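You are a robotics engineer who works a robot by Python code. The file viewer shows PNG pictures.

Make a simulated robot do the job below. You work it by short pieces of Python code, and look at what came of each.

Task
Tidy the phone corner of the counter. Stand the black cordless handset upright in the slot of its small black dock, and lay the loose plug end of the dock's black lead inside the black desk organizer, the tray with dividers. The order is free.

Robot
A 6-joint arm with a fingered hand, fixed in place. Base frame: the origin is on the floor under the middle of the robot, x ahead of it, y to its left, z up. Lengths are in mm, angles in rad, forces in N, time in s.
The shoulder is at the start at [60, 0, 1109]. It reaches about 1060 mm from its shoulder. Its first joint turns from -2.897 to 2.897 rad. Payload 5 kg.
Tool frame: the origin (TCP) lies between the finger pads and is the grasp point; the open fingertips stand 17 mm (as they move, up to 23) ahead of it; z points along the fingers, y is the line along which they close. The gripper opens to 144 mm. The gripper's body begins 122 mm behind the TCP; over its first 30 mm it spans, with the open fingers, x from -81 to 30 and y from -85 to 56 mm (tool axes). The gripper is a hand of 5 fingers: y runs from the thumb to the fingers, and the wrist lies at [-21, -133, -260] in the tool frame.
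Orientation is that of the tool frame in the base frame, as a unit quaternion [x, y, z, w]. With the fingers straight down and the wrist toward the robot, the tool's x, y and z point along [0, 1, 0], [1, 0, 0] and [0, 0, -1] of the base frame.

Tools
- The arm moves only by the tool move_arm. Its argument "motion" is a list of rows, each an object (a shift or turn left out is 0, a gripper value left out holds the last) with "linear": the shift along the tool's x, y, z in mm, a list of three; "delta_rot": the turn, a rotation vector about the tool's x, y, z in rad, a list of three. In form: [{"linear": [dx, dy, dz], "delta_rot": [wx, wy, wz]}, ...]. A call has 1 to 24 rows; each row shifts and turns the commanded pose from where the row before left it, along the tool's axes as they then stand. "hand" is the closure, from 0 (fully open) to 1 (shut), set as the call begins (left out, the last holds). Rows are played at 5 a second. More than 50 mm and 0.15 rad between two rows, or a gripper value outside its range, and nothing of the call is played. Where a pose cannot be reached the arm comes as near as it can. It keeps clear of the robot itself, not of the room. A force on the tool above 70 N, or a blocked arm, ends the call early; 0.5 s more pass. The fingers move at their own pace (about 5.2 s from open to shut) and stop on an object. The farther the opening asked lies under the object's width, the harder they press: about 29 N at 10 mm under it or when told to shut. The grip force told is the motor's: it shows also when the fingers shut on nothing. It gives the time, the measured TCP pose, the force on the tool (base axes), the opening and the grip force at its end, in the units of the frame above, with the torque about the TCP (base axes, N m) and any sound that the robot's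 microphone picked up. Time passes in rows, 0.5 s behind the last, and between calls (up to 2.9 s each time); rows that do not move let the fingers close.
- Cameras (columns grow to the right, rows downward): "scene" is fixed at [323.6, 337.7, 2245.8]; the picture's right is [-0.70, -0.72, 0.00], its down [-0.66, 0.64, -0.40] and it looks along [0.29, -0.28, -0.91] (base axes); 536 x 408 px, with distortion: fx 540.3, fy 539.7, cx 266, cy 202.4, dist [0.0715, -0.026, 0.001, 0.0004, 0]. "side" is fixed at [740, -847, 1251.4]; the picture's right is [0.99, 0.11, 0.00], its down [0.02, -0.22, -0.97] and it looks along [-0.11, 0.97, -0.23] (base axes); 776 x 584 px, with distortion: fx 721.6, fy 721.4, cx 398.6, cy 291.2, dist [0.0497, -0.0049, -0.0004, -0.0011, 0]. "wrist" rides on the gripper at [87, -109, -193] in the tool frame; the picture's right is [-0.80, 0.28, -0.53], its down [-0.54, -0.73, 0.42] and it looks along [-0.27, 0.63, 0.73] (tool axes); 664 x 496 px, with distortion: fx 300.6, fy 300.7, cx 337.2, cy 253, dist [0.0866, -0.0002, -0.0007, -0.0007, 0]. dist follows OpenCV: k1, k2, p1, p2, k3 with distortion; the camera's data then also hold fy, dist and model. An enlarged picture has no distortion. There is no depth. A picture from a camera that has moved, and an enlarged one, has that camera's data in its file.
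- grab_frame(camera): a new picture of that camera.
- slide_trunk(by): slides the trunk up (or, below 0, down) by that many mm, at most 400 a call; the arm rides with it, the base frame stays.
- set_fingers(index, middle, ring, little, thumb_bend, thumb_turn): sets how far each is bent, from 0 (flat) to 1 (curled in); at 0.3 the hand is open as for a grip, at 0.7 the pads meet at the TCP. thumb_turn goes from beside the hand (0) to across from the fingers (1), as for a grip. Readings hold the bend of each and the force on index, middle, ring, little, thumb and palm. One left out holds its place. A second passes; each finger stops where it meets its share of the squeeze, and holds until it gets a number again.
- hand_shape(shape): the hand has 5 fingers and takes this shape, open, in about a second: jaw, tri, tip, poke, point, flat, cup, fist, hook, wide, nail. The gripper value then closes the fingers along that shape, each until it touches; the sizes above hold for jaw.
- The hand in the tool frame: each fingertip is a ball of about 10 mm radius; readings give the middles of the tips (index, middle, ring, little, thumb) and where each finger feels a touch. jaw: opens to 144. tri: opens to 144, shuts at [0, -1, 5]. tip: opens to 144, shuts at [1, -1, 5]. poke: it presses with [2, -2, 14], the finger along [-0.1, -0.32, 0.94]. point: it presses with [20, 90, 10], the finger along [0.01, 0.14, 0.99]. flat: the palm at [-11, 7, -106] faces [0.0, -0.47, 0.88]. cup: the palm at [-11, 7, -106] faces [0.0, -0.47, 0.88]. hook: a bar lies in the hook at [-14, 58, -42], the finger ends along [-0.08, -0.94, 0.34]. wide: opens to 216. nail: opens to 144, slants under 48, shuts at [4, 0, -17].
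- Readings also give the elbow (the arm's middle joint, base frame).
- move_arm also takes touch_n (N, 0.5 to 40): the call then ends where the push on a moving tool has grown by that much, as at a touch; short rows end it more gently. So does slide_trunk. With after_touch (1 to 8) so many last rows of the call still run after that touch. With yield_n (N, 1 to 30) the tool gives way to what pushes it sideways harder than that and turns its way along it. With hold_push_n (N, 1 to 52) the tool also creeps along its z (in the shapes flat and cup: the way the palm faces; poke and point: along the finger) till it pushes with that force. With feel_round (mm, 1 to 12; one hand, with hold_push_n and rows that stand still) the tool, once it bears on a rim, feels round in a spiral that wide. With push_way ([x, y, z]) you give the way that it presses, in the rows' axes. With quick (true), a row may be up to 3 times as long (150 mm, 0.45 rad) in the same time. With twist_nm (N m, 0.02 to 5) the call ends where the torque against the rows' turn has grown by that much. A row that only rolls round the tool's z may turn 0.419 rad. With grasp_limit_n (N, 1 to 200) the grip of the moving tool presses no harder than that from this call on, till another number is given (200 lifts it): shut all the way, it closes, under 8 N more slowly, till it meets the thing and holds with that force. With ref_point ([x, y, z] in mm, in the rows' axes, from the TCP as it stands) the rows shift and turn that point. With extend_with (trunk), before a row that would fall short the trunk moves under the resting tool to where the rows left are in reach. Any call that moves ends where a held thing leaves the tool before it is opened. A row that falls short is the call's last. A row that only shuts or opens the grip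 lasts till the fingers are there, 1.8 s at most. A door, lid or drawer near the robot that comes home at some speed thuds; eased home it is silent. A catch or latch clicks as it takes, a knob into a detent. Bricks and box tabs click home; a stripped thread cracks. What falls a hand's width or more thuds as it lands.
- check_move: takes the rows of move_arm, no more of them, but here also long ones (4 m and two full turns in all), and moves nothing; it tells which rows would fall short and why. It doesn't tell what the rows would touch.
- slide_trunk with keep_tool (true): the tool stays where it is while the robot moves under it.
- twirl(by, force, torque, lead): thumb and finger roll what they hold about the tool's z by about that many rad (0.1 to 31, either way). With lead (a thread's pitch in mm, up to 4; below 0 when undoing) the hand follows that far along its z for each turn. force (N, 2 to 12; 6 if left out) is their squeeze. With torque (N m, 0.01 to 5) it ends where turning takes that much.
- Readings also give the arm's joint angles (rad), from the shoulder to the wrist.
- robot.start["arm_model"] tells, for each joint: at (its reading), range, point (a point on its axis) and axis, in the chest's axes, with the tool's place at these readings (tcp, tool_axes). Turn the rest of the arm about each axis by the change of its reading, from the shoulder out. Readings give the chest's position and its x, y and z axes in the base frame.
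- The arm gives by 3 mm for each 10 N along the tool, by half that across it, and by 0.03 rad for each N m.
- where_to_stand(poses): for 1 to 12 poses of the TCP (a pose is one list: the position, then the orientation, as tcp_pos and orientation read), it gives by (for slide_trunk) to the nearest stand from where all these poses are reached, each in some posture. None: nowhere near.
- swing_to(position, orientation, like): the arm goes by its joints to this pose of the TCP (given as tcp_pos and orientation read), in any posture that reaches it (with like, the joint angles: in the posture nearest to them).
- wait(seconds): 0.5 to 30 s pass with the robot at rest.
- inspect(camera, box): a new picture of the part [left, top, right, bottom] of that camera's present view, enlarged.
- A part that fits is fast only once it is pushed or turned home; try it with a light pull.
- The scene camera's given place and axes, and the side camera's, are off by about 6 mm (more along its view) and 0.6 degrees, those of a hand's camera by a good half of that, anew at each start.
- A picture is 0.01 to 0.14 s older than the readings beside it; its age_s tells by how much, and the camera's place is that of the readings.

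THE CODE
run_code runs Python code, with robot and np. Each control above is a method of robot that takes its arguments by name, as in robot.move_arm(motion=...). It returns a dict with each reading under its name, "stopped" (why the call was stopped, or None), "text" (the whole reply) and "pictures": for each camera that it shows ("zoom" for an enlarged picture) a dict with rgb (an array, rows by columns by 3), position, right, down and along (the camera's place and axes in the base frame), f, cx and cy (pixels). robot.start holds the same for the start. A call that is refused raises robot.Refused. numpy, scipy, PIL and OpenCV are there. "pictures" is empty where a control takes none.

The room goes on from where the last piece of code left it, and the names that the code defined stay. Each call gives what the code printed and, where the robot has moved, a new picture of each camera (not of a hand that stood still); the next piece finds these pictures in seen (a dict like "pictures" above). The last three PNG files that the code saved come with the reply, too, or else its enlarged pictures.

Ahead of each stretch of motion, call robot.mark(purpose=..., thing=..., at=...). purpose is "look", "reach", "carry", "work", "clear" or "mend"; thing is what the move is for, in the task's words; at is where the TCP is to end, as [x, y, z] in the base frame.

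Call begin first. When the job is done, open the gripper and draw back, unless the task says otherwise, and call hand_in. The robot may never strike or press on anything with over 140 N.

Request:
begin()

```text
The code runs in /workdir/runs/start0.
time_s: 0.0
tcp_pos: [436.8, 345.4, 1177.6]
orientation: [0.707, 0.707, 0.0, -0.001]
force: [0.0, 0.8, 1.0]
torque: [-0.02, 0.03, -0.03]
gripper_width: 143.7
grip_force: 0.0
shape: jaw
bend: [0.3, 0.3, 0.3, 0.3, 0.3, 0.97]
finger forces: [0.0, 0.0, 0.1, 0.1, 0.1, 0.1]
fingertips: [[9.4, 81.8, 5.2], [-15.9, 82.4, 5.4], [-38.9, 82.9, 0.4], [-60.9, 79.9, -25.2], [0.1, -82.7, 2.6]]
joint angles: [-0.927, -0.133, 0.0, 1.861, -0.93, 1.257, 0.775]
elbow: [52.2, -6.9, 1463.2]
trunk travel left (down, up): [-518.0, 72.0]
chest position: [-0.6, 0.7, 1107.7]
chest axes: [[1.0, 0.0, -0.0003], [0.0, 1.0, -0.0011], [0.0003, 0.0011, 1.0]]
at 0 s; pictures: scene, wrist, side
```

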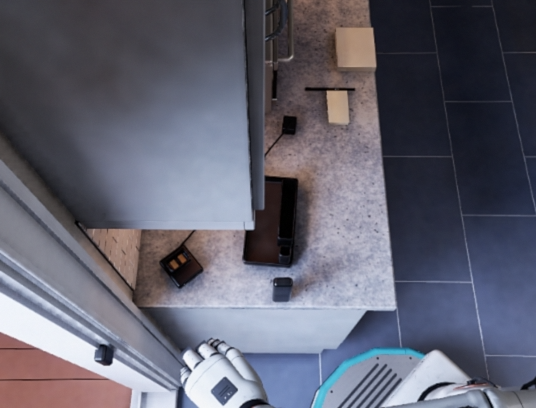

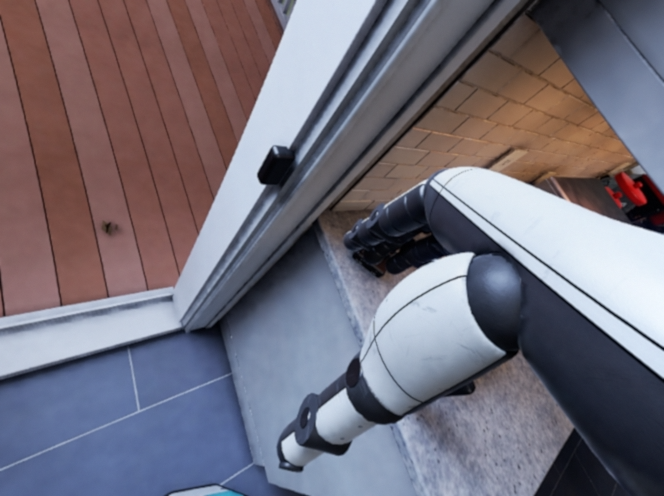

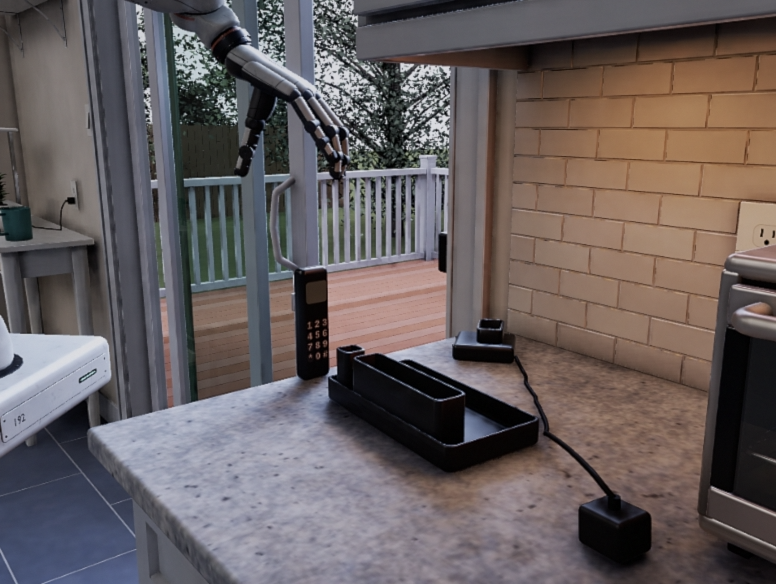

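```python
import numpy as np, cv2, json
from PIL import Image
s=robot.start
for k,v in s.items():
    if k not in('pictures',): print(k, v)
for k,p in s['pictures'].items():
    print(k,{a:b for a,b in p.items() if a!='rgb'})
def save(p,name):
    Image.fromarray(np.asarray(p['rgb']).astype(np.uint8)).save(name)
Z={}
def zoom(cam,box,name):
    r=robot.inspect(camera=cam,box=box)
    p=r['pictures']['zoom']; Z[name]=p; save(p,name+'.png')
    print(name,p['rgb'].shape,{a:b for a,b in p.items() if a!='rgb'})
    return p
zoom('scene',[145,225,225,305],'sc_dock')
zoom('side',[435,295,535,375],'si_dock')
zoom('side',[260,255,390,395],'si_hand')
```

```text
stopped None
text time_s: 0.0
tcp_pos: [436.8, 345.4, 1177.6]
orientation: [0.707, 0.707, 0.0, -0.001]
force: [0.0, 0.8, 1.0]
torque: [-0.02, 0.03, -0.03]
gripper_width: 143.7
grip_force: 0.0
shape: jaw
bend: [0.3, 0.3, 0.3, 0.3, 0.3, 0.97]
finger forces: [0.0, 0.0, 0.1, 0.1, 0.1, 0.1]
fingertips: [[9.4, 81.8, 5.2], [-15.9, 82.4, 5.4], [-38.9, 82.9, 0.4], [-60.9, 79.9, -25.2], [0.1, -82.7, 2.6]]
joint angles: [-0.927, -0.133, 0.0, 1.861, -0.93, 1.257, 0.775]
elbow: [52.2, -6.9, 1463.2]
trunk travel left (down, up): [-518.0, 72.0]
chest position: [-0.6, 0.7, 1107.7]
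chest axes: [[1.0, 0.0, -0.0003], [0.0, 1.0, -0.0011], [0.0003, 0.0011, 1.0]]
time_s 0.0
tcp_pos [436.8, 345.4, 1177.6]
orientation [0.707, 0.707, 0.0, -0.001]
force [0.0, 0.8, 1.0]
torque [-0.02, 0.03, -0.03]
gripper_width 143.7
grip_force 0.0
shape jaw
bend [0.3, 0.3, 0.3, 0.3, 0.3, 0.97]
finger forces [0.0, 0.0, 0.1, 0.1, 0.1, 0.1]
fingertips [[9.4, 81.8, 5.2], [-15.9, 82.4, 5.4], [-38.9, 82.9, 0.4], [-60.9, 79.9, -25.2], [0.1, -82.7, 2.6]]
joint angles [-0.927, -0.133, 0.0, 1.861, -0.93, 1.257, 0.775]
elbow [52.2, -6.9, 1463.2]
trunk travel left (down, up) [-518.0, 72.0]
chest position [-0.6, 0.7, 1107.7]
chest axes [[1.0, 0.0, -0.0003], [0.0, 1.0, -0.0011], [0.0003, 0.0011, 1.0]]
arm_model {'at': [-0.92729, -0.13177, 0.0, 1.86017, -0.92956, 1.25594, 0.7751], 'range': [[-2.86234, 2.86234], [-1.46608, 2.05949], [0.0, 0.0], [0.03491, 2.56563], [-2.86234, 2.86234], [-2.86234, 2.86234], [-3.00197, 3.00197]], 'point': [[59.7, -1.1, -171.4], [59.7, -1.3, 0.3], [51.3, -12.5, 105.4], [55.0, -7.8, 356.1], [136.4, 100.8, 374.3], [301.8, 321.3, 330.8], [343.9, 321.4, 274.9]], 'axis': [[0.0003, 0.0011, -1.0], [-0.8, 0.6, 0.0005], [0.0, 0.0, 0.0], [-0.8, 0.6, 0.0005], [0.5926, 0.7903, -0.1559], [-0.1832, 0.6198, -0.7631], [0.6019, 0.0016, -0.7986]], 'slides': [False, False, False, False, False, False, False], 'tcp': [435.1, 343.1, 70.6], 'tool_axes': [[-0.0005, 1.0, 0.0016], [1.0, 0.0005, 0.0001], [0.0001, 0.0016, -1.0]]}
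scene {'position': array([ 323.6,  337.7, 2245.8]), 'right': array([-0.6972, -0.7168,  0.    ]), 'down': array([-0.6556,  0.6377, -0.4043]), 'along': array([ 0.2898, -0.2819, -0.9146]), 'f': 540.3, 'cx': 266.0, 'cy': 202.4, 'fy': 539.7, 'dist': array([ 0.0715, -0.026 ,  0.001 ,  0.0004,  0.    ]), 'model': 'radial', 'age_s': 0.106}
wrist {'position': array([ 327. ,  434.7, 1370.6]), 'right': array([ 0.2831, -0.7956,  0.5357]), 'down': array([-0.7254, -0.543 , -0.4231]), 'along': array([ 0.6275, -0.2688, -0.7308]), 'f': 300.6, 'cx': 337.2, 'cy': 253.0, 'fy': 300.7, 'dist': array([ 0.0866, -0.0002, -0.0007, -0.0007,  0.    ]), 'model': 'radial', 'age_s': 0.03}
side {'position': array([ 740. , -847. , 1251.4]), 'right': array([0.994 , 0.1096, 0.    ]), 'down': array([ 0.0248, -0.2249, -0.9741]), 'along': array([-0.1068,  0.9682, -0.2262]), 'f': 721.6, 'cx': 398.6, 'cy': 291.2, 'fy': 721.4, 'dist': array([ 0.0497, -0.0049, -0.0004, -0.0011,  0.    ]), 'model': 'radial', 'age_s': 0.056}
sc_dock (408, 536, 3) {'position': array([ 323.6,  337.7, 2245.8]), 'right': array([-0.6972, -0.7168,  0.    ]), 'down': array([-0.6556,  0.6377, -0.4043]), 'along': array([ 0.2898, -0.2819, -0.9146]), 'f': 2764.6, 'cx': 681.0, 'cy': -115.4, 'age_s': 0.106}
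si_dock (584, 776, 3) {'position': array([ 740. , -847. , 1251.4]), 'right': array([0.994 , 0.1096, 0.    ]), 'down': array([ 0.0248, -0.2249, -0.9741]), 'along': array([-0.1068,  0.9682, -0.2262]), 'f': 5266.4, 'cx': -242.2, 'cy': -27.9, 'age_s': 0.056}
si_hand (584, 776, 3) {'position': array([ 740. , -847. , 1251.4]), 'right': array([0.994 , 0.1096, 0.    ]), 'down': array([ 0.0248, -0.2249, -0.9741]), 'along': array([-0.1068,  0.9682, -0.2262]), 'f': 3010.2, 'cx': 694.2, 'cy': 150.8, 'age_s': 0.056}
at 0 s; pictures: sc_dock.png, si_dock.png, si_hand.png
```

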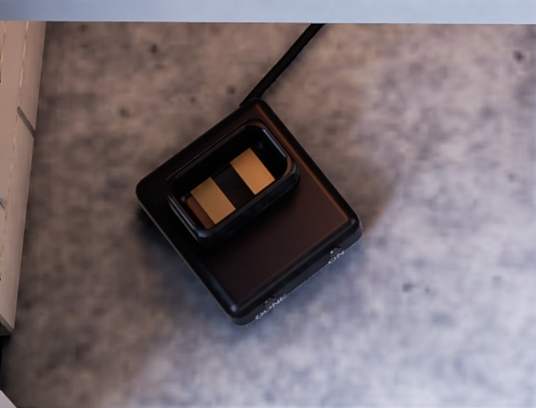

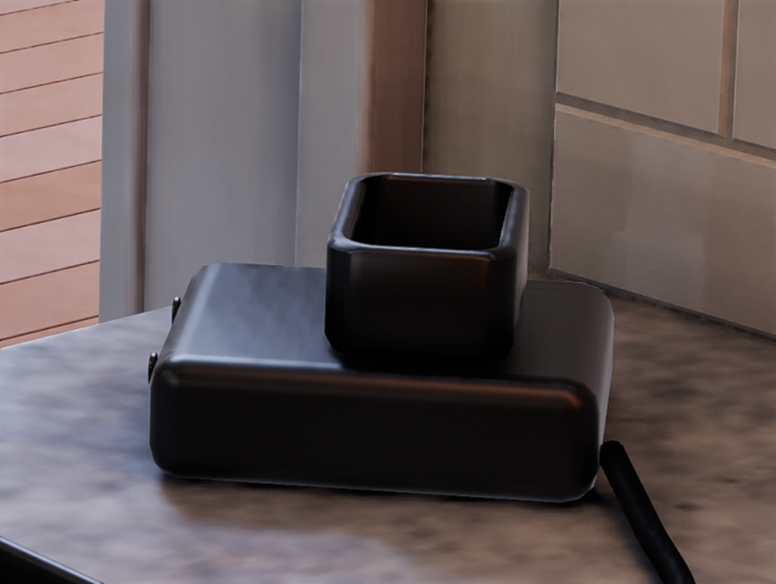

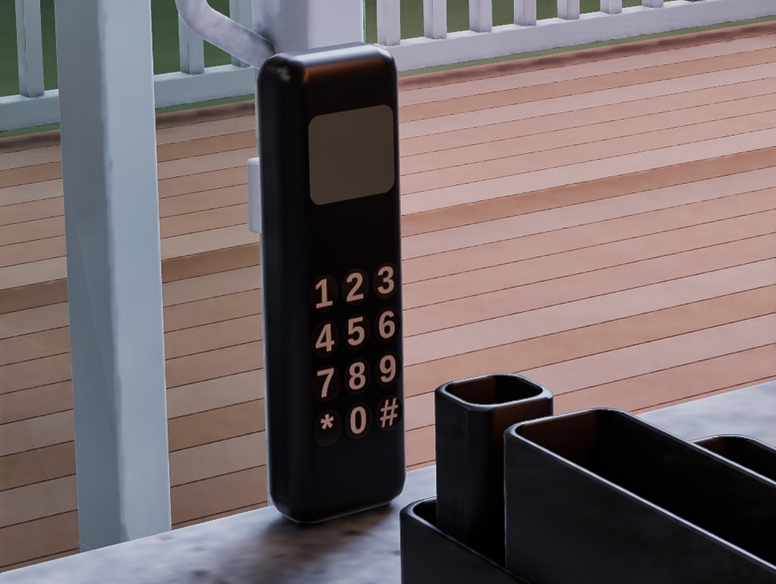

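```python
zoom('scene',[242,260,322,320],'sc_hand')
zoom('scene',[220,165,330,285],'sc_org')
zoom('scene',[245,100,335,170],'sc_plug')
```

```text
sc_hand (408, 536, 3) {'position': array([ 323.6,  337.7, 2245.8]), 'right': array([-0.6972, -0.7168,  0.    ]), 'down': array([-0.6556,  0.6377, -0.4043]), 'along': array([ 0.2898, -0.2819, -0.9146]), 'f': 3625.0, 'cx': 160.7, 'cy': -382.3, 'age_s': 0.106}
sc_org (408, 536, 3) {'position': array([ 323.6,  337.7, 2245.8]), 'right': array([-0.6972, -0.7168,  0.    ]), 'down': array([-0.6556,  0.6377, -0.4043]), 'along': array([ 0.2898, -0.2819, -0.9146]), 'f': 1838.8, 'cx': 237.3, 'cy': 127.4, 'age_s': 0.106}
sc_plug (408, 536, 3) {'position': array([ 323.6,  337.7, 2245.8]), 'right': array([-0.6972, -0.7168,  0.    ]), 'down': array([-0.6556,  0.6377, -0.4043]), 'along': array([ 0.2898, -0.2819, -0.9146]), 'f': 3156.4, 'cx': 128.1, 'cy': 597.8, 'age_s': 0.106}
at 0 s; pictures: sc_hand.png, sc_org.png, sc_plug.png
```

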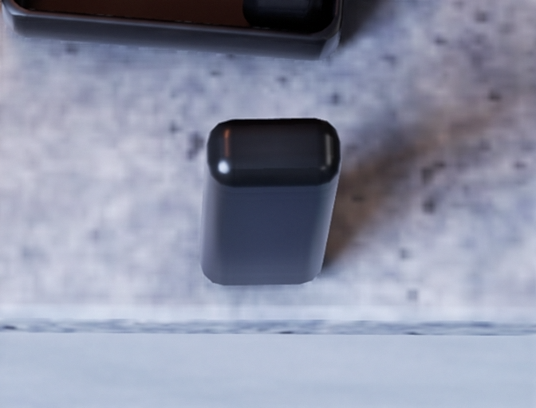

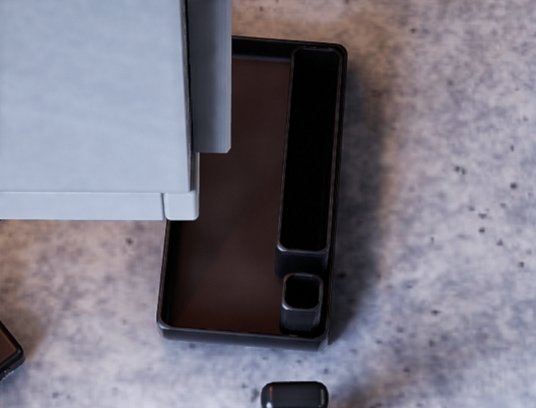

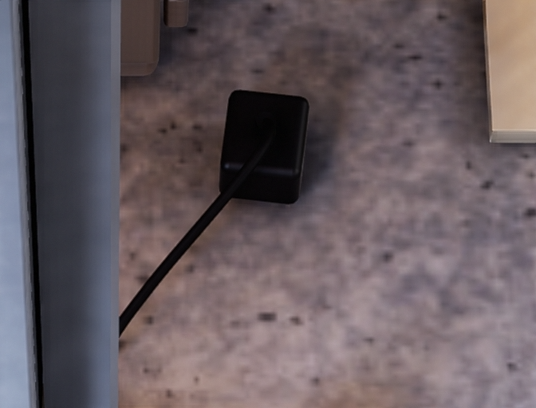

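```python
zoom('side',[550,470,690,580],'si_plug')
zoom('side',[315,320,565,490],'si_org')
zoom('side',[330,0,600,150],'si_cab')
```

```text
si_plug (584, 776, 3) {'position': array([ 740. , -847. , 1251.4]), 'right': array([0.994 , 0.1096, 0.    ]), 'down': array([ 0.0248, -0.2249, -0.9741]), 'along': array([-0.1068,  0.9682, -0.2262]), 'f': 3857.9, 'cx': -785.6, 'cy': -947.5, 'age_s': 0.056}
si_org (584, 776, 3) {'position': array([ 740. , -847. , 1251.4]), 'right': array([0.994 , 0.1096, 0.    ]), 'down': array([ 0.0248, -0.2249, -0.9741]), 'along': array([-0.1068,  0.9682, -0.2262]), 'f': 2243.2, 'cx': 259.6, 'cy': -61.1, 'age_s': 0.056}
si_cab (584, 776, 3) {'position': array([ 740. , -847. , 1251.4]), 'right': array([0.994 , 0.1096, 0.    ]), 'down': array([ 0.0248, -0.2249, -0.9741]), 'along': array([-0.1068,  0.9682, -0.2262]), 'f': 2082.9, 'cx': 197.3, 'cy': 852.0, 'age_s': 0.056}
at 0 s; pictures: si_plug.png, si_org.png, si_cab.png
```

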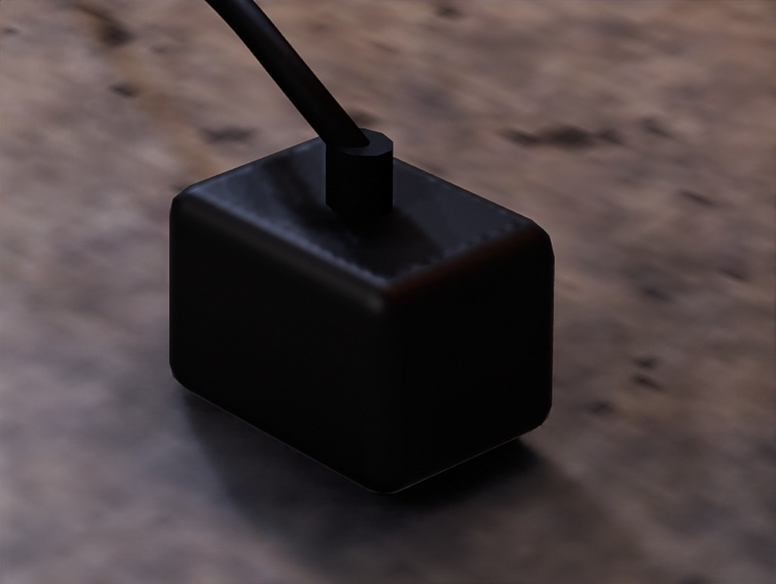

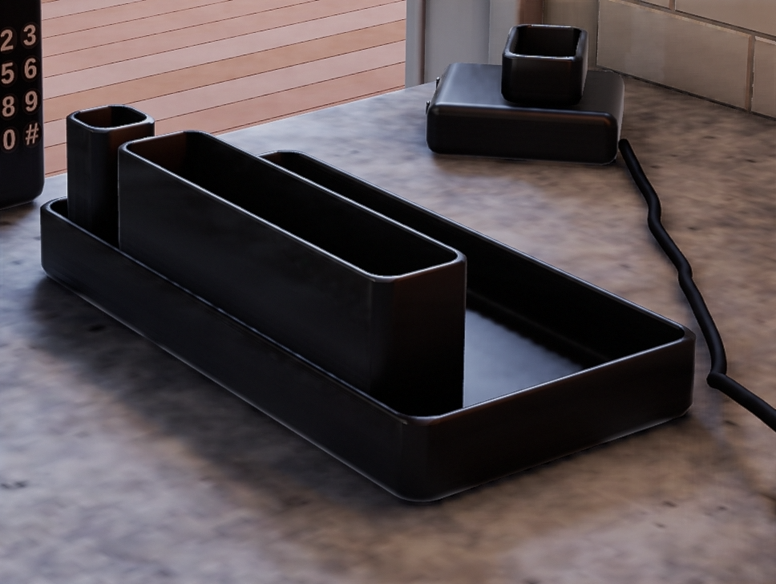

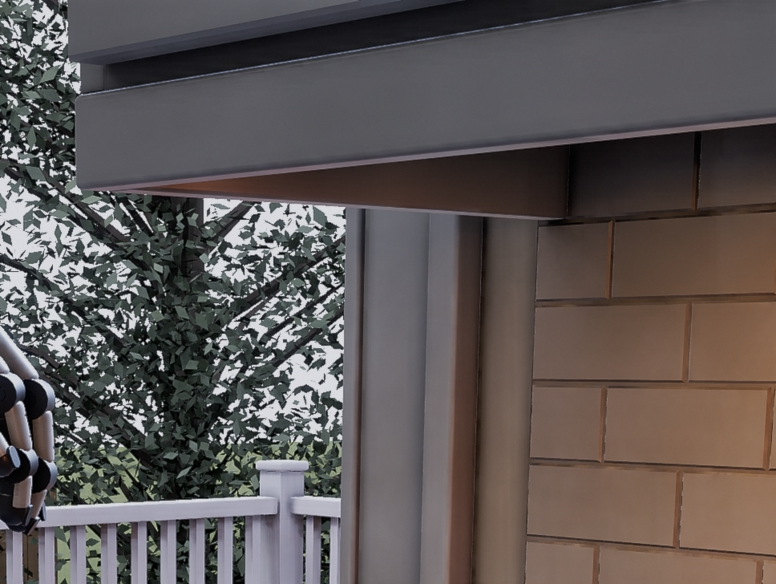

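```python
S=robot.start['pictures']
Z['scene']=S['scene'];Z['side']=S['side'];Z['wrist0']=S['wrist']
def ray(p,u,v):
    if isinstance(p,str): p=Z[p]
    fx=p['f'];fy=p.get('fy',fx)
    if 'dist' in p:
        K=np.array([[fx,0,p['cx']],[0,fy,p['cy']],[0,0,1.]])
        x,y=cv2.undistortPoints(np.array([[[u,v]]],float),K,np.array(p['dist'],float))[0,0]
    else: x,y=(u-p['cx'])/fx,(v-p['cy'])/fy
    d=np.array(p['right'])*x+np.array(p['down'])*y+np.array(p['along'])
    return np.array(p['position'],float),d/np.linalg.norm(d)
def proj(p,P):
    if isinstance(p,str): p=Z[p]
    P=np.atleast_2d(np.array(P,float))-p['position']
    c=np.c_[P@p['right'],P@p['down'],P@p['along']]
    fx=p['f'];fy=p.get('fy',fx)
    K=np.array([[fx,0,p['cx']],[0,fy,p['cy']],[0,0,1.]])
    return cv2.projectPoints(c,np.zeros(3),np.zeros(3),K,np.array(p.get('dist',np.zeros(5)),float))[0][:,0]
def tri(*obs):
    A=np.zeros((3,3));b=np.zeros(3);rs=[ray(*o) for o in obs]
    for o,d in rs:
        M=np.eye(3)-np.outer(d,d);A+=M;b+=M@o
    P=np.linalg.solve(A,b)
    return P.round(1),[round(float(np.linalg.norm(np.cross(P-o,d))),1) for o,d in rs]
def onz(p,u,v,z):
    o,d=ray(p,u,v);return (o+d*(z-o[2])/d[2]).round(1)
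np.set_printoptions(suppress=True,linewidth=150)
print('handset top',tri(('sc_hand',274,146),('si_hand',326,54)))
print('dock slot top',tri(('sc_dock',232,180),('si_dock',430,211)))
print('plug stub',tri(('sc_plug',267,124),('si_plug',360,142)))
print('cup top',tri(('sc_org',302,291),('si_hand',494,390)))
print('counter corner',tri(('scene',395,309),('side',88,430)))
print('org near corner',tri(('sc_org',345,46),('si_org',415,420)))
print('org far corner',tri(('sc_org',326,337),('si_org',43,204)))
print('org far corner2',tri(('sc_org',159,327),('si_org',285,151)))
print('cab corner',tri(('sc_org',198,218),('si_cab',78,190)))
from scipy.spatial.transform import Rotation as Rot
R0=Rot.from_quat(s['orientation']).as_matrix();T0=np.array(s['tcp_pos'])
tips=np.array(s['fingertips'])@R0.T+T0
print(tips, proj('side',tips),proj('scene',tips),proj('wrist0',tips))
zoom('side',[210,90,370,210],'si_fing')
zoom('scene',[170,325,280,408],'sc_fing')
```

```text
handset top (array([ 526.2,   79.7, 1064.8]), [6.8, 6.8])
dock slot top (array([766.7, 206.8, 959.6]), [3.9, 3.9])
plug stub (array([ 861.5, -282.1,  950.8]), [4.0, 4.0])
cup top (array([592.7,   2.9, 979.3]), [6.7, 6.7])
counter corner (array([ 309.7, -107.8,  905.8]), [9.7, 9.7])
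org near corner (array([ 722.4, -176. ,  938.5]), [6.2, 6.2])
org far corner (array([563.7,   5. , 940.4]), [6.5, 6.5])
org far corner2 (array([654.9,  88.5, 939.3]), [7.0, 7.0])
cab corner (array([ 586.1,  106.8, 1329.4]), [4.5, 4.5])
[[ 518.59257256  354.80742744 1172.29760598]
 [ 519.19226377  329.50773623 1172.06097275]
 [ 519.69931239  306.50068761 1177.02772374]
 [ 516.73550269  284.46449731 1202.60079844]
 [ 354.09640532  345.50359468 1175.11711965]] [[345.56507383 172.00616593]
 [343.1315523  173.16528407]
 [340.74127232 170.98049868]
 [335.90462565 155.25690577]
 [247.48763444 169.68437202]] [[187.89513339 369.42990336]
 [197.79920287 359.46209145]
 [206.4062617  350.14227805]
 [214.87252487 340.72387114]
 [251.13156725 434.19094223]] [[349.33904067 240.72325653]
 [369.6845415  254.74306167]
 [390.85194176 264.90463363]
 [426.49450128 269.10602805]
 [293.06286961 441.27669006]]
si_fing (584, 776, 3) {'position': array([ 740. , -847. , 1251.4]), 'right': array([0.994 , 0.1096, 0.    ]), 'down': array([ 0.0248, -0.2249, -0.9741]), 'along': array([-0.1068,  0.9682, -0.2262]), 'f': 3515.6, 'cx': 914.2, 'cy': 976.8, 'age_s': 0.056}
sc_fing (408, 536, 3) {'position': array([ 323.6,  337.7, 2245.8]), 'right': array([-0.6972, -0.7168,  0.    ]), 'down': array([-0.6556,  0.6377, -0.4043]), 'along': array([ 0.2898, -0.2819, -0.9146]), 'f': 2647.9, 'cx': 467.8, 'cy': -593.8, 'age_s': 0.106}
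at 0 s; pictures: si_fing.png, sc_fing.png
```

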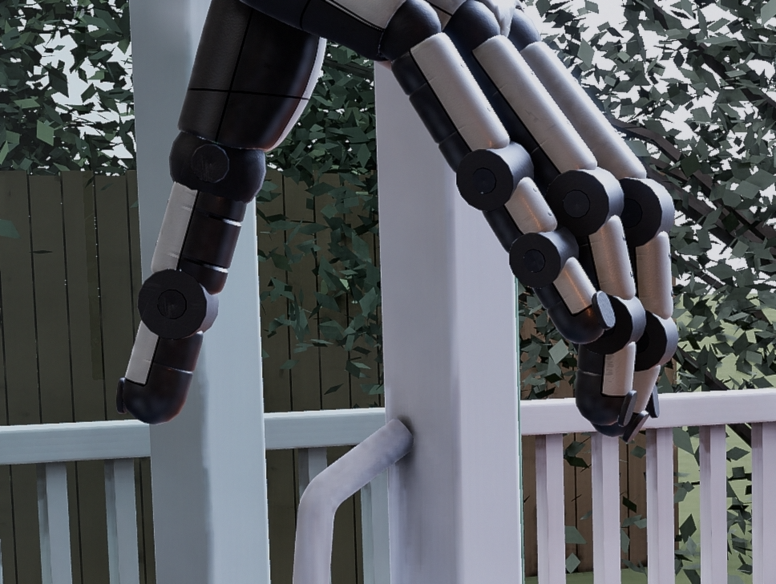

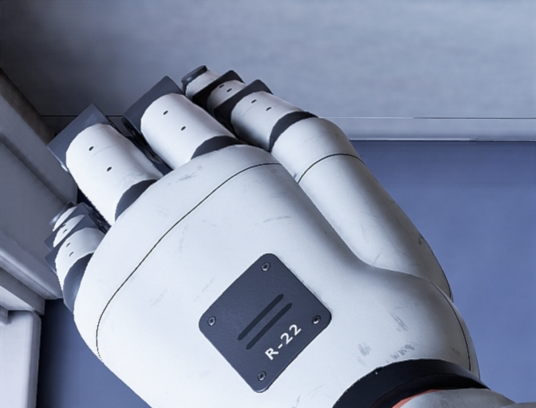

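```python
def overlay(name,pts,out,r=None,gamma=1.0,lines=None,scale=1):
    p=Z[name] if isinstance(name,str) else name
    im=(255*(np.asarray(p['rgb'])/255.)**gamma).astype(np.uint8).copy()
    if scale!=1: im=cv2.resize(im,None,fx=scale,fy=scale,interpolation=cv2.INTER_CUBIC)
    f=lambda q:tuple(int(round(((x+.5)*scale-.5)*16)) for x in q)
    if pts is not None and len(pts):
        uv=proj(p,pts)
        for P,q in zip(np.atleast_2d(pts),uv):
            if np.abs(q).max()>5000: continue
            rr=2 if r is None else r*p['f']/((P-p['position'])@p['along'])
            cv2.circle(im,f(q),int(rr*16*scale),(0,255,0),1,cv2.LINE_AA,4)
    for L in (lines or []):
        uv=proj(p,L)
        for a,b in zip(uv[:-1],uv[1:]):
            if max(np.abs(a).max(),np.abs(b).max())>5000: continue
            cv2.line(im,f(a),f(b),(0,255,0),1,cv2.LINE_AA,4)
    Image.fromarray(im).save(out)
overlay('si_fing',tips,'a.png',10);overlay('sc_fing',tips,'b.png',10);overlay('wrist0',tips,'c.png',10)
print(proj('si_fing',tips),proj('sc_fing',tips))
```

```text
[[656.43383348 397.08355996]
 [644.60167169 402.72440498]
 [633.007995   392.14880762]
 [609.66623809 315.9946057 ]
 [181.28867546 387.15114235]] [[ 88.0761038  218.59608631]
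 [135.88285858 170.9329692 ]
 [177.51297638 126.21671261]
 [218.54450786  80.8982584 ]
 [395.67062844 528.493118  ]]
at 0 s; pictures: a.png, b.png, c.png
```

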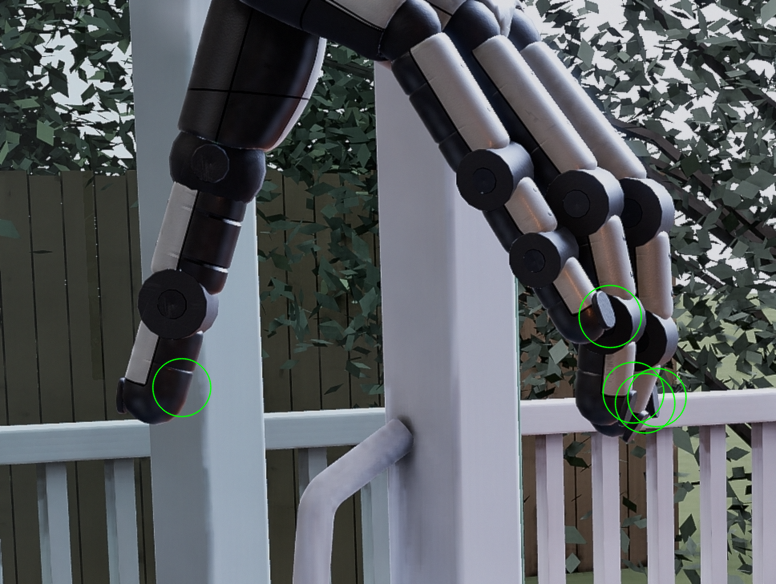

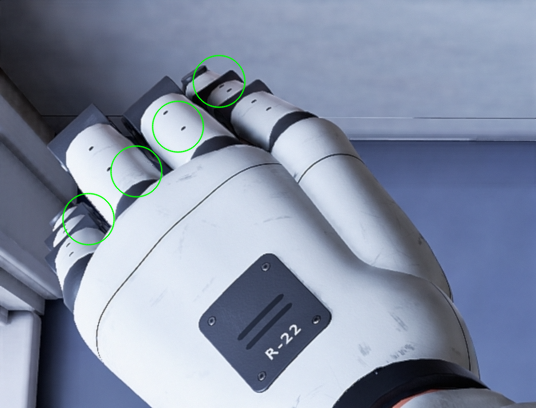

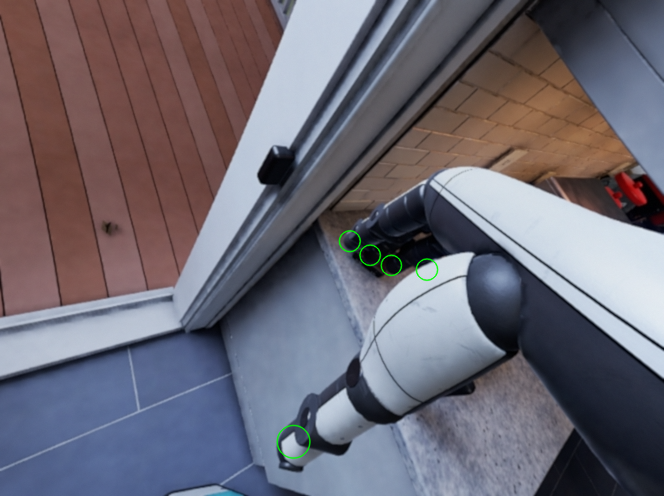

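```python
def zq(cam,box):
    return robot.inspect(camera=cam,box=[int(b) for b in box])['pictures']['zoom']
sc_tiles=[zq('scene',[x,y,x+134,y+102]) for x,y in [(130,215),(262,215),(262,125),(262,40)]]
si_tiles=[zq('side',[x,y,x+240,y+180]) for x,y in [(80,380),(200,404),(400,404),(536,404),(490,320),(330,320)]]
GX=np.arange(280,1050,1.0);GY=np.arange(-480,360,1.0)
def rect(p,z,GX=GX,GY=GY):
    X,Y=np.meshgrid(GX,GY);P=np.c_[X.ravel(),Y.ravel(),np.full(X.size,z)]-p['position']
    c=np.c_[P@p['right'],P@p['down'],P@p['along']]
    x=c[:,0]/c[:,2];y=c[:,1]/c[:,2]
    if 'dist' in p:
        k1,k2,p1,p2,k3=p['dist'];r2=x*x+y*y;d=1+k1*r2+k2*r2*r2
        x,y=x*d+2*p1*x*y+p2*(r2+2*x*x),y*d+p1*(r2+2*y*y)+2*p2*x*y
    u=(x*p['f']+p['cx']).reshape(X.shape).astype(np.float32);v=(y*p.get('fy',p['f'])+p['cy']).reshape(X.shape).astype(np.float32)
    h,w=p['rgb'].shape[:2]
    m=(u>1)&(v>1)&(u<w-2)&(v<h-2)&(c[:,2].reshape(X.shape)>0)
    return cv2.remap(np.asarray(p['rgb']).astype(np.uint8),u,v,cv2.INTER_LINEAR),m
def mosaic(tiles,z):
    out=np.zeros((len(GY),len(GX),3),np.uint8)
    for t in tiles:
        im,m=rect(t,z);out[m]=im[m]
    return out
A=mosaic(sc_tiles,907);B=mosaic(si_tiles,907)
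Image.fromarray(A[::-1]).save('a.png');Image.fromarray(B[::-1]).save('b.png')
```

```text
at 0 s; pictures: a.png, b.png
```

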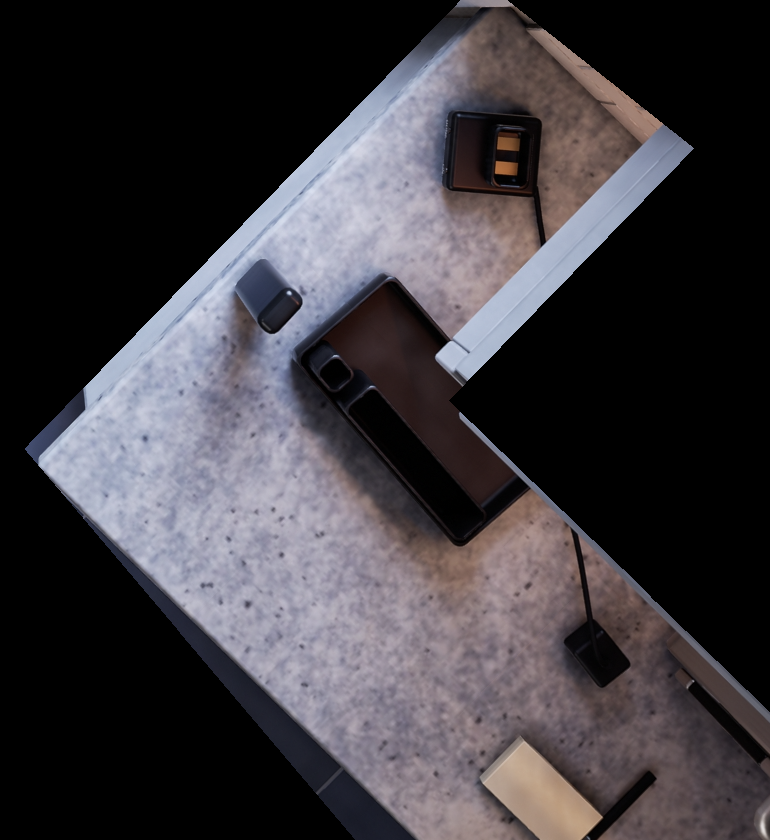

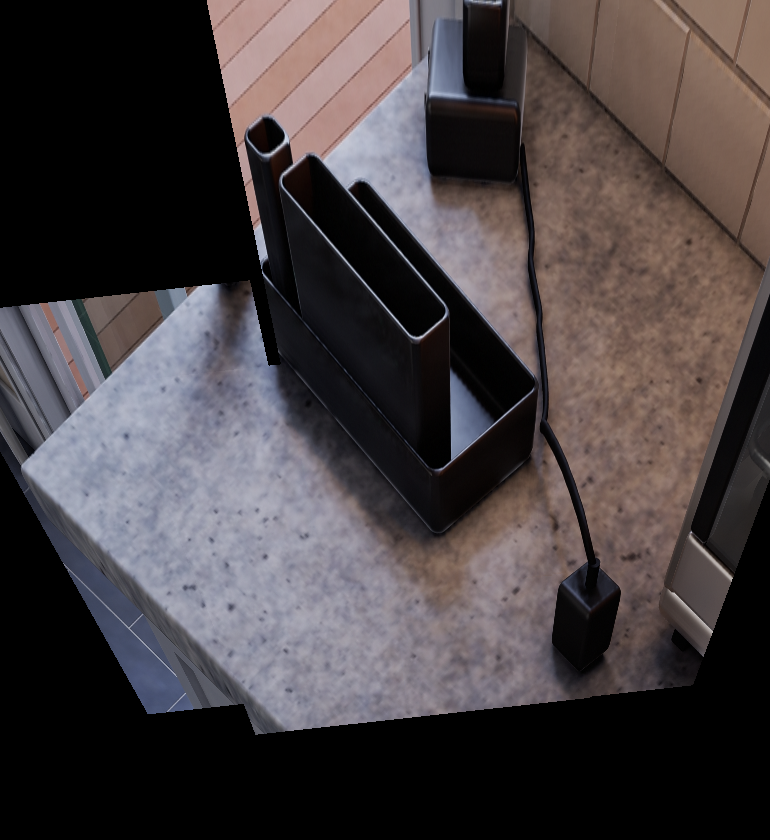

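```python
def hp(im,s1=1.2,s2=7):
    g=np.log(cv2.cvtColor(im,cv2.COLOR_RGB2GRAY).astype(np.float32)+10)
    return cv2.GaussianBlur(g,(0,0),s1)-cv2.GaussianBlur(g,(0,0),s2)
def match(A,B,h=22,sr=30,step=30,th=0.6):
    a,b=hp(A),hp(B);ga=cv2.cvtColor(A,cv2.COLOR_RGB2GRAY);gb=cv2.cvtColor(B,cv2.COLOR_RGB2GRAY);out=[]
    for i in range(h+sr,a.shape[0]-h-sr,step):
        for j in range(h+sr,a.shape[1]-h-sr,step):
            if ga[i-h-6:i+h+7,j-h-6:j+h+7].min()<35: continue
            r=cv2.matchTemplate(b[i-h-sr:i+h+sr+1,j-h-sr:j+h+sr+1],a[i-h:i+h+1,j-h:j+h+1],cv2.TM_CCOEFF_NORMED)
            y,x=np.unravel_index(r.argmax(),r.shape)
            if r.max()<th or y in(0,2*sr) or x in (0,2*sr): continue
            ii,jj=i+y-sr,j+x-sr
            if gb[ii-h:ii+h+1,jj-h:jj+h+1].min()<20: continue
            dx=(r[y,x-1]-r[y,x+1])/(2*(r[y,x-1]-2*r[y,x]+r[y,x+1]));dy=(r[y-1,x]-r[y+1,x])/(2*(r[y-1,x]-2*r[y,x]+r[y+1,x]))
            out.append([GX[j],GY[i],x-sr+dx,y-sr+dy,r.max()])
    return np.array(out)
M=match(A,B);print(len(M));print(M[::3].round(2))
w0_tiles=[zq('wrist',[380,330,600,496]),zq('wrist',[300,200,460,320]),zq('wrist',[300,280,460,400])]
C=mosaic(w0_tiles,907);Image.fromarray(C[::-1]).save('c.png')
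M0=match(A,C);print(M0.round(2))
```

```text
85
[[ 602.   -308.    -15.56   -5.28    0.95]
 [ 692.   -308.    -13.92   -5.59    0.9 ]
 [ 782.   -308.    -12.4    -5.98    0.88]
 [ 602.   -278.    -15.61   -4.44    0.92]
 [ 692.   -278.    -13.97   -5.05    0.88]
 [ 782.   -278.    -12.23   -5.91    0.94]
 [ 572.   -248.    -16.23   -3.39    0.93]
 [ 662.   -248.    -14.62   -3.88    0.91]
 [ 752.   -248.    -12.77   -4.83    0.82]
 [ 512.   -218.    -16.95   -2.21    0.95]
 [ 602.   -218.    -15.54   -2.95    0.9 ]
 [ 692.   -218.    -13.74   -3.74    0.91]
 [ 782.   -218.    -12.36   -4.63    0.92]
 [ 512.   -188.    -17.04   -1.37    0.96]
 [ 602.   -188.    -15.33   -1.86    0.92]
 [ 812.   -188.    -11.9    -4.03    0.9 ]
 [ 482.   -158.    -17.72   -0.55    0.95]
 [ 572.   -158.    -15.93   -0.97    0.94]
 [ 392.   -128.    -19.72    1.08    0.93]
 [ 482.   -128.    -17.54    0.59    0.91]
 [ 572.   -128.    -15.83   -0.67    0.9 ]
 [ 422.    -98.    -18.85    1.98    0.97]
 [ 512.    -98.    -17.16    1.18    0.88]
 [ 392.    -68.    -17.23    0.02    0.6 ]
 [ 482.    -68.    -17.32    1.95    0.84]
 [ 452.    -38.    -17.95    3.26    0.96]
 [ 542.    -38.    -16.36    2.17    0.92]
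 [ 482.     22.    -15.94    3.03    0.67]
 [ 872.    202.    -10.35    4.47    0.79]]
[[ 542.   -248.     -1.93  -28.38    0.97]
 [ 572.   -248.     -0.87  -28.99    0.97]
 [ 602.   -248.      0.21  -29.46    0.95]
 [ 512.   -218.     -2.19  -27.33    0.95]
 [ 542.   -218.     -1.27  -27.62    0.94]
 [ 572.   -218.     -0.48  -27.87    0.94]
 [ 602.   -218.      0.39  -28.56    0.92]
 [ 632.   -218.      1.27  -28.96    0.94]
 [ 662.   -218.      2.07  -29.37    0.95]
 [ 512.   -188.     -1.99  -26.47    0.96]
 [ 542.   -188.     -1.14  -27.1     0.96]
 [ 572.   -188.     -0.5   -27.17    0.95]
 [ 602.   -188.      0.84  -27.39    0.95]
 [ 632.   -188.      1.66  -27.95    0.93]
 [ 662.   -188.      2.89  -28.36    0.84]
 [ 512.   -158.     -1.89  -25.59    0.95]
 [ 542.   -158.     -0.59  -26.05    0.95]
 [ 572.   -158.     -0.17  -26.12    0.97]
 [ 602.   -158.      0.83  -27.01    0.96]
 [ 632.   -158.      2.24  -27.16    0.89]
 [ 482.   -128.     -2.22  -24.1     0.91]
 [ 512.   -128.     -1.91  -24.7     0.9 ]
 [ 542.   -128.     -0.52  -25.48    0.9 ]
 [ 572.   -128.      0.12  -25.82    0.89]
 [ 482.    -98.     -1.86  -23.49    0.9 ]
 [ 512.    -98.     -1.02  -23.74    0.91]
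 [ 542.    -98.     -0.08  -23.8     0.96]
 [ 482.    -68.     -1.43  -22.56    0.91]
 [ 512.    -68.     -0.58  -23.03    0.95]
 [ 542.    -68.      0.02  -23.35    0.95]
 [ 452.    -38.     -1.6   -20.95    0.81]
 [ 482.    -38.     -1.67  -21.55    0.95]
 [ 512.    -38.     -0.65  -22.01    0.95]
 [ 452.     -8.     -2.14  -20.5     0.92]
 [ 482.     -8.     -1.4   -21.04    0.95]
 [ 512.     -8.     -0.78  -21.26    0.64]
 [ 482.     22.     -1.22  -20.32    0.61]
 [ 662.    172.      5.5   -17.43    0.72]
 [ 692.    172.      6.55  -18.09    0.92]
 [ 662.    202.      5.53  -17.11    0.92]
 [ 692.    202.      7.03  -17.55    0.9 ]
 [ 692.    232.      6.91  -16.43    0.85]]
at 0 s; pictures: c.png
```

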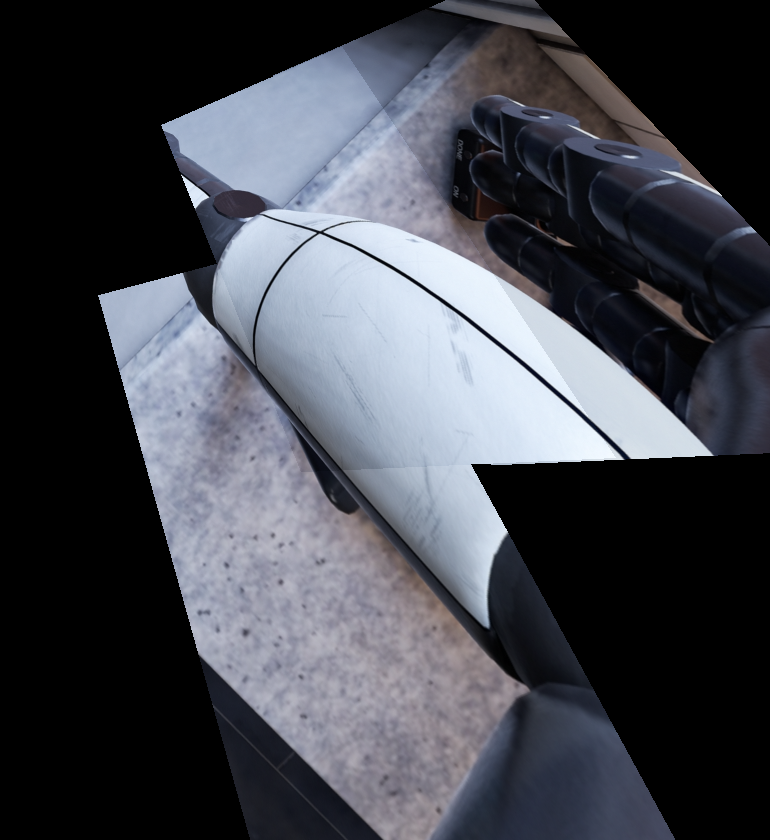

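```python
from scipy.optimize import least_squares
def camname(p):
    for k in('scene','side'):
        if np.linalg.norm(p['position']-S[k]['position'])<1: return k
    return 'wrist'
IDX={'scene':0,'side':6,'wrist':12}
XC=np.r_[np.zeros(18),907.]
def Rcam(p):
    R=np.c_[p['right'],p['down'],p['along']];U,_,V=np.linalg.svd(R);return U@V
def cor(p,x=None):
    if isinstance(p,str): p=Z[p]
    x=XC if x is None else x
    i=IDX[camname(p)];R=Rcam(p);q=dict(p)
    q['position']=p['position']+R@x[i:i+3];R2=R@Rot.from_rotvec(x[i+3:i+6]).as_matrix()
    q['right'],q['down'],q['along']=R2.T;return q
def dirs(p,P):  # camera-frame directions
    c=(np.atleast_2d(P)-p['position'])@Rcam(p);return c/c[:,2:3]
PL=[] # (camA raw, dirsA, camB raw, dirsB)
def addplane(pa,pb,M,z,x,th=0.85):
    M=M[M[:,4]>th]
    Pa=np.c_[M[:,:2],np.full(len(M),z)];Pb=np.c_[M[:,:2]+M[:,2:4],np.full(len(M),z)]
    PL.append((pa,dirs(cor(pa,x),Pa),pb,dirs(cor(pb,x),Pb)))
x0=XC.copy()
addplane(sc_tiles[0],si_tiles[0],M,907,x0);addplane(sc_tiles[0],w0_tiles[0],M0,907,x0)
KN=[('si_fing',156,392,tips[4],1.5),('si_fing',582,314,tips[3],1.5),('si_fing',604,395,tips[2],1.5)]
TR=[[('sc_plug',267,124),('si_plug',360,142)],[('sc_org',302,291),('si_hand',494,390)],[('sc_hand',274,146),('si_hand',326,54)]]
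def hit(p,d,z):
    D=d@Rcam(p).T;return p['position']+D*((z-p['position'][2])/D[:,2:3])
def res(x,verb=False):
    r=[]
    for k,i in IDX.items():
        sc=0.55 if k=='wrist' else 1
        r+=list(x[i:i+3]/(np.array([4,4,7])*sc))+list(x[i+3:i+6]/(0.007*sc))
    for pa,da,pb,db in PL:
        e=(hit(cor(pa,x),da,x[18])-hit(cor(pb,x),db,x[18]))[:,:2]
        if verb: print('plane',len(e),e.mean(0).round(2),e.std(0).round(2))
        m=e.mean(0)
        if camname(pb)=='wrist': r+=list(m/1.0)+list((e-m).ravel()/0.5*min(1,np.sqrt(15/len(e))))
        else: r+=list(e.ravel()/0.5)
    for n,u,v,P,sg in KN:
        o,d=ray(cor(n,x),u,v);e=(P-o)-d*((P-o)@d)
        if verb: print('known',n,e.round(1))
        r+=list(e/sg)
    for ob in TR:
        (o1,d1),(o2,d2)=[ray(cor(n,x),u,v) for n,u,v in ob];n=np.cross(d1,d2);e=(o1-o2)@n/np.linalg.norm(n)
        if verb: print('tri',round(e,1))
        r.append(e/1.5)
    return np.array(r)
def solve():
    global XC
    so=least_squares(res,XC,x_scale=np.r_[np.tile([1,1,1,.001,.001,.001],3),1]);XC=so.x;res(XC,True)
    print(XC[:18].reshape(3,6).round(4),XC[18]);print('sd',np.sqrt(np.diag(np.linalg.inv(so.jac.T@so.jac))).round(4))
solve()
def T(*obs): return tri(*[(cor(n),u,v) for n,u,v in obs])
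def OZ(n,u,v,z): return onz(cor(n),u,v,z)
def report():
    print('handset top',T(('sc_hand',274,146),('si_hand',326,54)))
    print('dock slot top',T(('sc_dock',232,180),('si_dock',430,211)))
    print('plug stub',T(('sc_plug',267,124),('si_plug',360,142)))
    print('cup top',T(('sc_org',302,291),('si_hand',494,390)))
    print('org near corner',T(('sc_org',345,46),('si_org',415,420)))
    print('org far corner',T(('sc_org',326,337),('si_org',43,204)))
    print('org far corner2',T(('sc_org',159,327),('si_org',285,151)))
    print('cab corner',T(('sc_org',198,218),('si_cab',78,190)))
report()
```

```text
plane 77 [0. 0.] [0.15 0.19]
plane 36 [-0.08 -0.04] [0.2  0.17]
known si_fing [-0.7 -0.2  1.3]
known si_fing [ 0.2 -0.  -1.4]
known si_fing [0.7 0.1 0.1]
tri -2.0
tri -0.1
tri 0.2
[[ 1.1589 -1.4811 -5.087   0.004   0.0077  0.0063]
 [ 2.9039 -4.3748  1.2598 -0.0027  0.0051 -0.0009]
 [-1.052   1.2524  4.0407 -0.0017 -0.0016 -0.0014]] 914.9088666319349
sd [3.1579 2.9209 4.239  0.002  0.0024 0.0023 2.7843 1.4646 4.954  0.0007 0.0023 0.0008 1.8527 1.541  2.0824 0.0021 0.0017 0.0019 1.434 ]
handset top (array([ 529.6,   71.1, 1067.3]), [0.1, 0.1])
dock slot top (array([769.9, 194.8, 963.1]), [1.1, 1.1])
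plug stub (array([ 859.7, -295.8,  959.7]), [1.0, 1.0])
cup top (array([595.4,  -7.1, 983.4]), [0.1, 0.1])
org near corner (array([ 723.2, -187.9,  945.3]), [0.1, 0.1])
org far corner (array([566.6,  -4.5, 944.9]), [0.5, 0.5])
org far corner2 (array([658. ,  77.7, 943.4]), [0.9, 0.9])
cab corner (array([ 590.1,   97. , 1328.4]), [0.7, 0.7])
at 0 s; pictures: none, as the robot has not moved
```

```python
zc=XC[18]
print('plug bottom side',[OZ('si_plug',*q,zc+1) for q in [(172,380),(388,495),(550,422)]])
print('plug top scene',[OZ('sc_plug',*q,zc+33) for q in [(229,89),(310,96),(302,175),(221,167)]])
print('tray top side',[OZ('si_org',*q,945) for q in [(38,203),(415,423),(699,335),(285,149)]])
print('tray top scene',[OZ('sc_org',*q,945) for q in [(348,44),(326,341),(157,329),(166,222),(232,36)]])
print('box',T(('sc_org',341,47),('si_org',385,282)),T(('sc_org',292,44),('si_org',470,258)),T(('sc_org',328,253),('si_org',116,146)),T(('sc_org',277,250),('si_org',193,129)))
print('wall',[OZ('side',*q,zc) for q in [(510,333),(705,390)]],OZ('scene',134,290,zc))
print('cab back',OZ('si_cab',565,219,1328.4),'front',OZ('si_cab',776,117,1328.4),OZ('si_cab',78,190,1328.4))
print('toaster',T(('sc_plug',157,74),('side',700,520)))
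print('counter',[OZ('scene',*q,zc) for q in [(395,309),(135,306),(370,0)]])
print('dock',[OZ('sc_dock',*q,zc+21) for q in [(133,187),(258,96),(365,226),(237,320)]])
print('slot',[OZ('sc_dock',*q,963) for q in [(162,184),(255,117),(302,172),(208,242)]])
print('slot side',[OZ('si_dock',*q,963) for q in [(323,247),(516,255),(531,181),(352,172)]])
print('handset',[OZ('sc_hand',*q,1062) for q in [(207,119),(340,118),(340,184),(207,185)]])
def box(c,az,l,w,z0,z1):
    a=np.array([np.cos(az),np.sin(az),0]);b=np.array([-a[1],a[0],0]);c=np.array([c[0],c[1],0.])
    q=[c+a*l/2*i+b*w/2*j for i,j in[(1,1),(1,-1),(-1,-1),(-1,1),(1,1)]]
    L=[np.array(q)+[0,0,z0],np.array(q)+[0,0,z1]]
    return L+[np.array([p+[0,0,z0],p+[0,0,z1]]) for p in q[:4]]
zoom('scene',[152,243,208,285],'sc_dock2');zoom('side',[465,308,515,348],'si_dock2')
overlay('sc_dock2',None,'a.png',gamma=.5,scale=2);overlay('si_dock2',None,'b.png',gamma=.5);overlay('sc_plug',None,'c.png',gamma=.45,scale=2)
```

```text
plug bottom side [array([ 835.5, -292.5,  915.9]), array([ 863.4, -320. ,  915.9]), array([ 891.7, -297.9,  915.9])]
plug top scene [array([ 890.5, -302.6,  947.9]), array([ 860. , -327.8,  947.9]), array([ 831.6, -292.8,  947.9]), array([ 862.1, -268.2,  947.9])]
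tray top side [array([564.9,  -3.6, 945. ]), array([ 723.5, -189.2,  945. ]), array([ 818.4, -109.1,  945. ]), array([657.4,  75. , 945. ])]
tray top scene [array([ 722.8, -191. ,  945. ]), array([563.9,  -2.3, 945. ]), array([658.4,  80.2, 945. ]), array([715. ,  16.7, 945. ]), array([ 792.5, -130.4,  945. ])]
box (array([ 712.6, -169.5,  984.1]), [0.2, 0.2]) (array([ 740.1, -144.5,  983.9]), [1.0, 1.0]) (array([603.1, -41.6, 983.1]), [0.5, 0.5]) (array([630.2, -16.8, 982.9]), [0.4, 0.4])
wall [array([806.3, 316.1, 914.9]), array([1045.8,   83. ,  914.9])] [803.8 318.3 914.9]
cab back [ 814.3  300.4 1328.4] front [ 847.6 -161.5 1328.4] [ 591.2   94.8 1328.4]
toaster (array([ 928. , -288.5,  939. ]), [2.5, 2.5])
counter [array([ 312.7, -110.8,  914.9]), array([770.4, 342. , 914.9]), array([1015. , -827.2,  914.9])]
dock [array([810. , 229.1, 935.9]), array([802.5, 153.4, 935.9]), array([714.2, 160.6, 935.9]), array([722.6, 236.7, 935.9])]
slot [array([791.2, 220.3, 963. ]), array([785.4, 165.4, 963. ]), array([748. , 167.8, 963. ]), array([753.3, 223.5, 963. ])]
slot side [array([749.4, 167.8, 963. ]), array([787.3, 166.4, 963. ]), array([792.3, 222. , 963. ]), array([755.4, 224.9, 963. ])]
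handset [array([ 553.1,   79.3, 1062. ]), array([ 521.7,   47.1, 1062. ]), array([ 505.8,   63.5, 1062. ]), array([ 537. ,   95.5, 1062. ])]
sc_dock2 (408, 536, 3) {'position': array([ 323.6,  337.7, 2245.8]), 'right': array([-0.6972, -0.7168,  0.    ]), 'down': array([-0.6556,  0.6377, -0.4043]), 'along': array([ 0.2898, -0.2819, -0.9146]), 'f': 5193.4, 'cx': 1091.8, 'cy': -386.8, 'age_s': 0.106}
si_dock2 (584, 776, 3) {'position': array([ 740. , -847. , 1251.4]), 'right': array([0.994 , 0.1096, 0.    ]), 'down': array([ 0.0248, -0.2249, -0.9741]), 'along': array([-0.1068,  0.9682, -0.2262]), 'f': 10532.8, 'cx': -945.6, 'cy': -245.2, 'age_s': 0.056}
at 0 s; pictures: a.png, b.png, c.png
```

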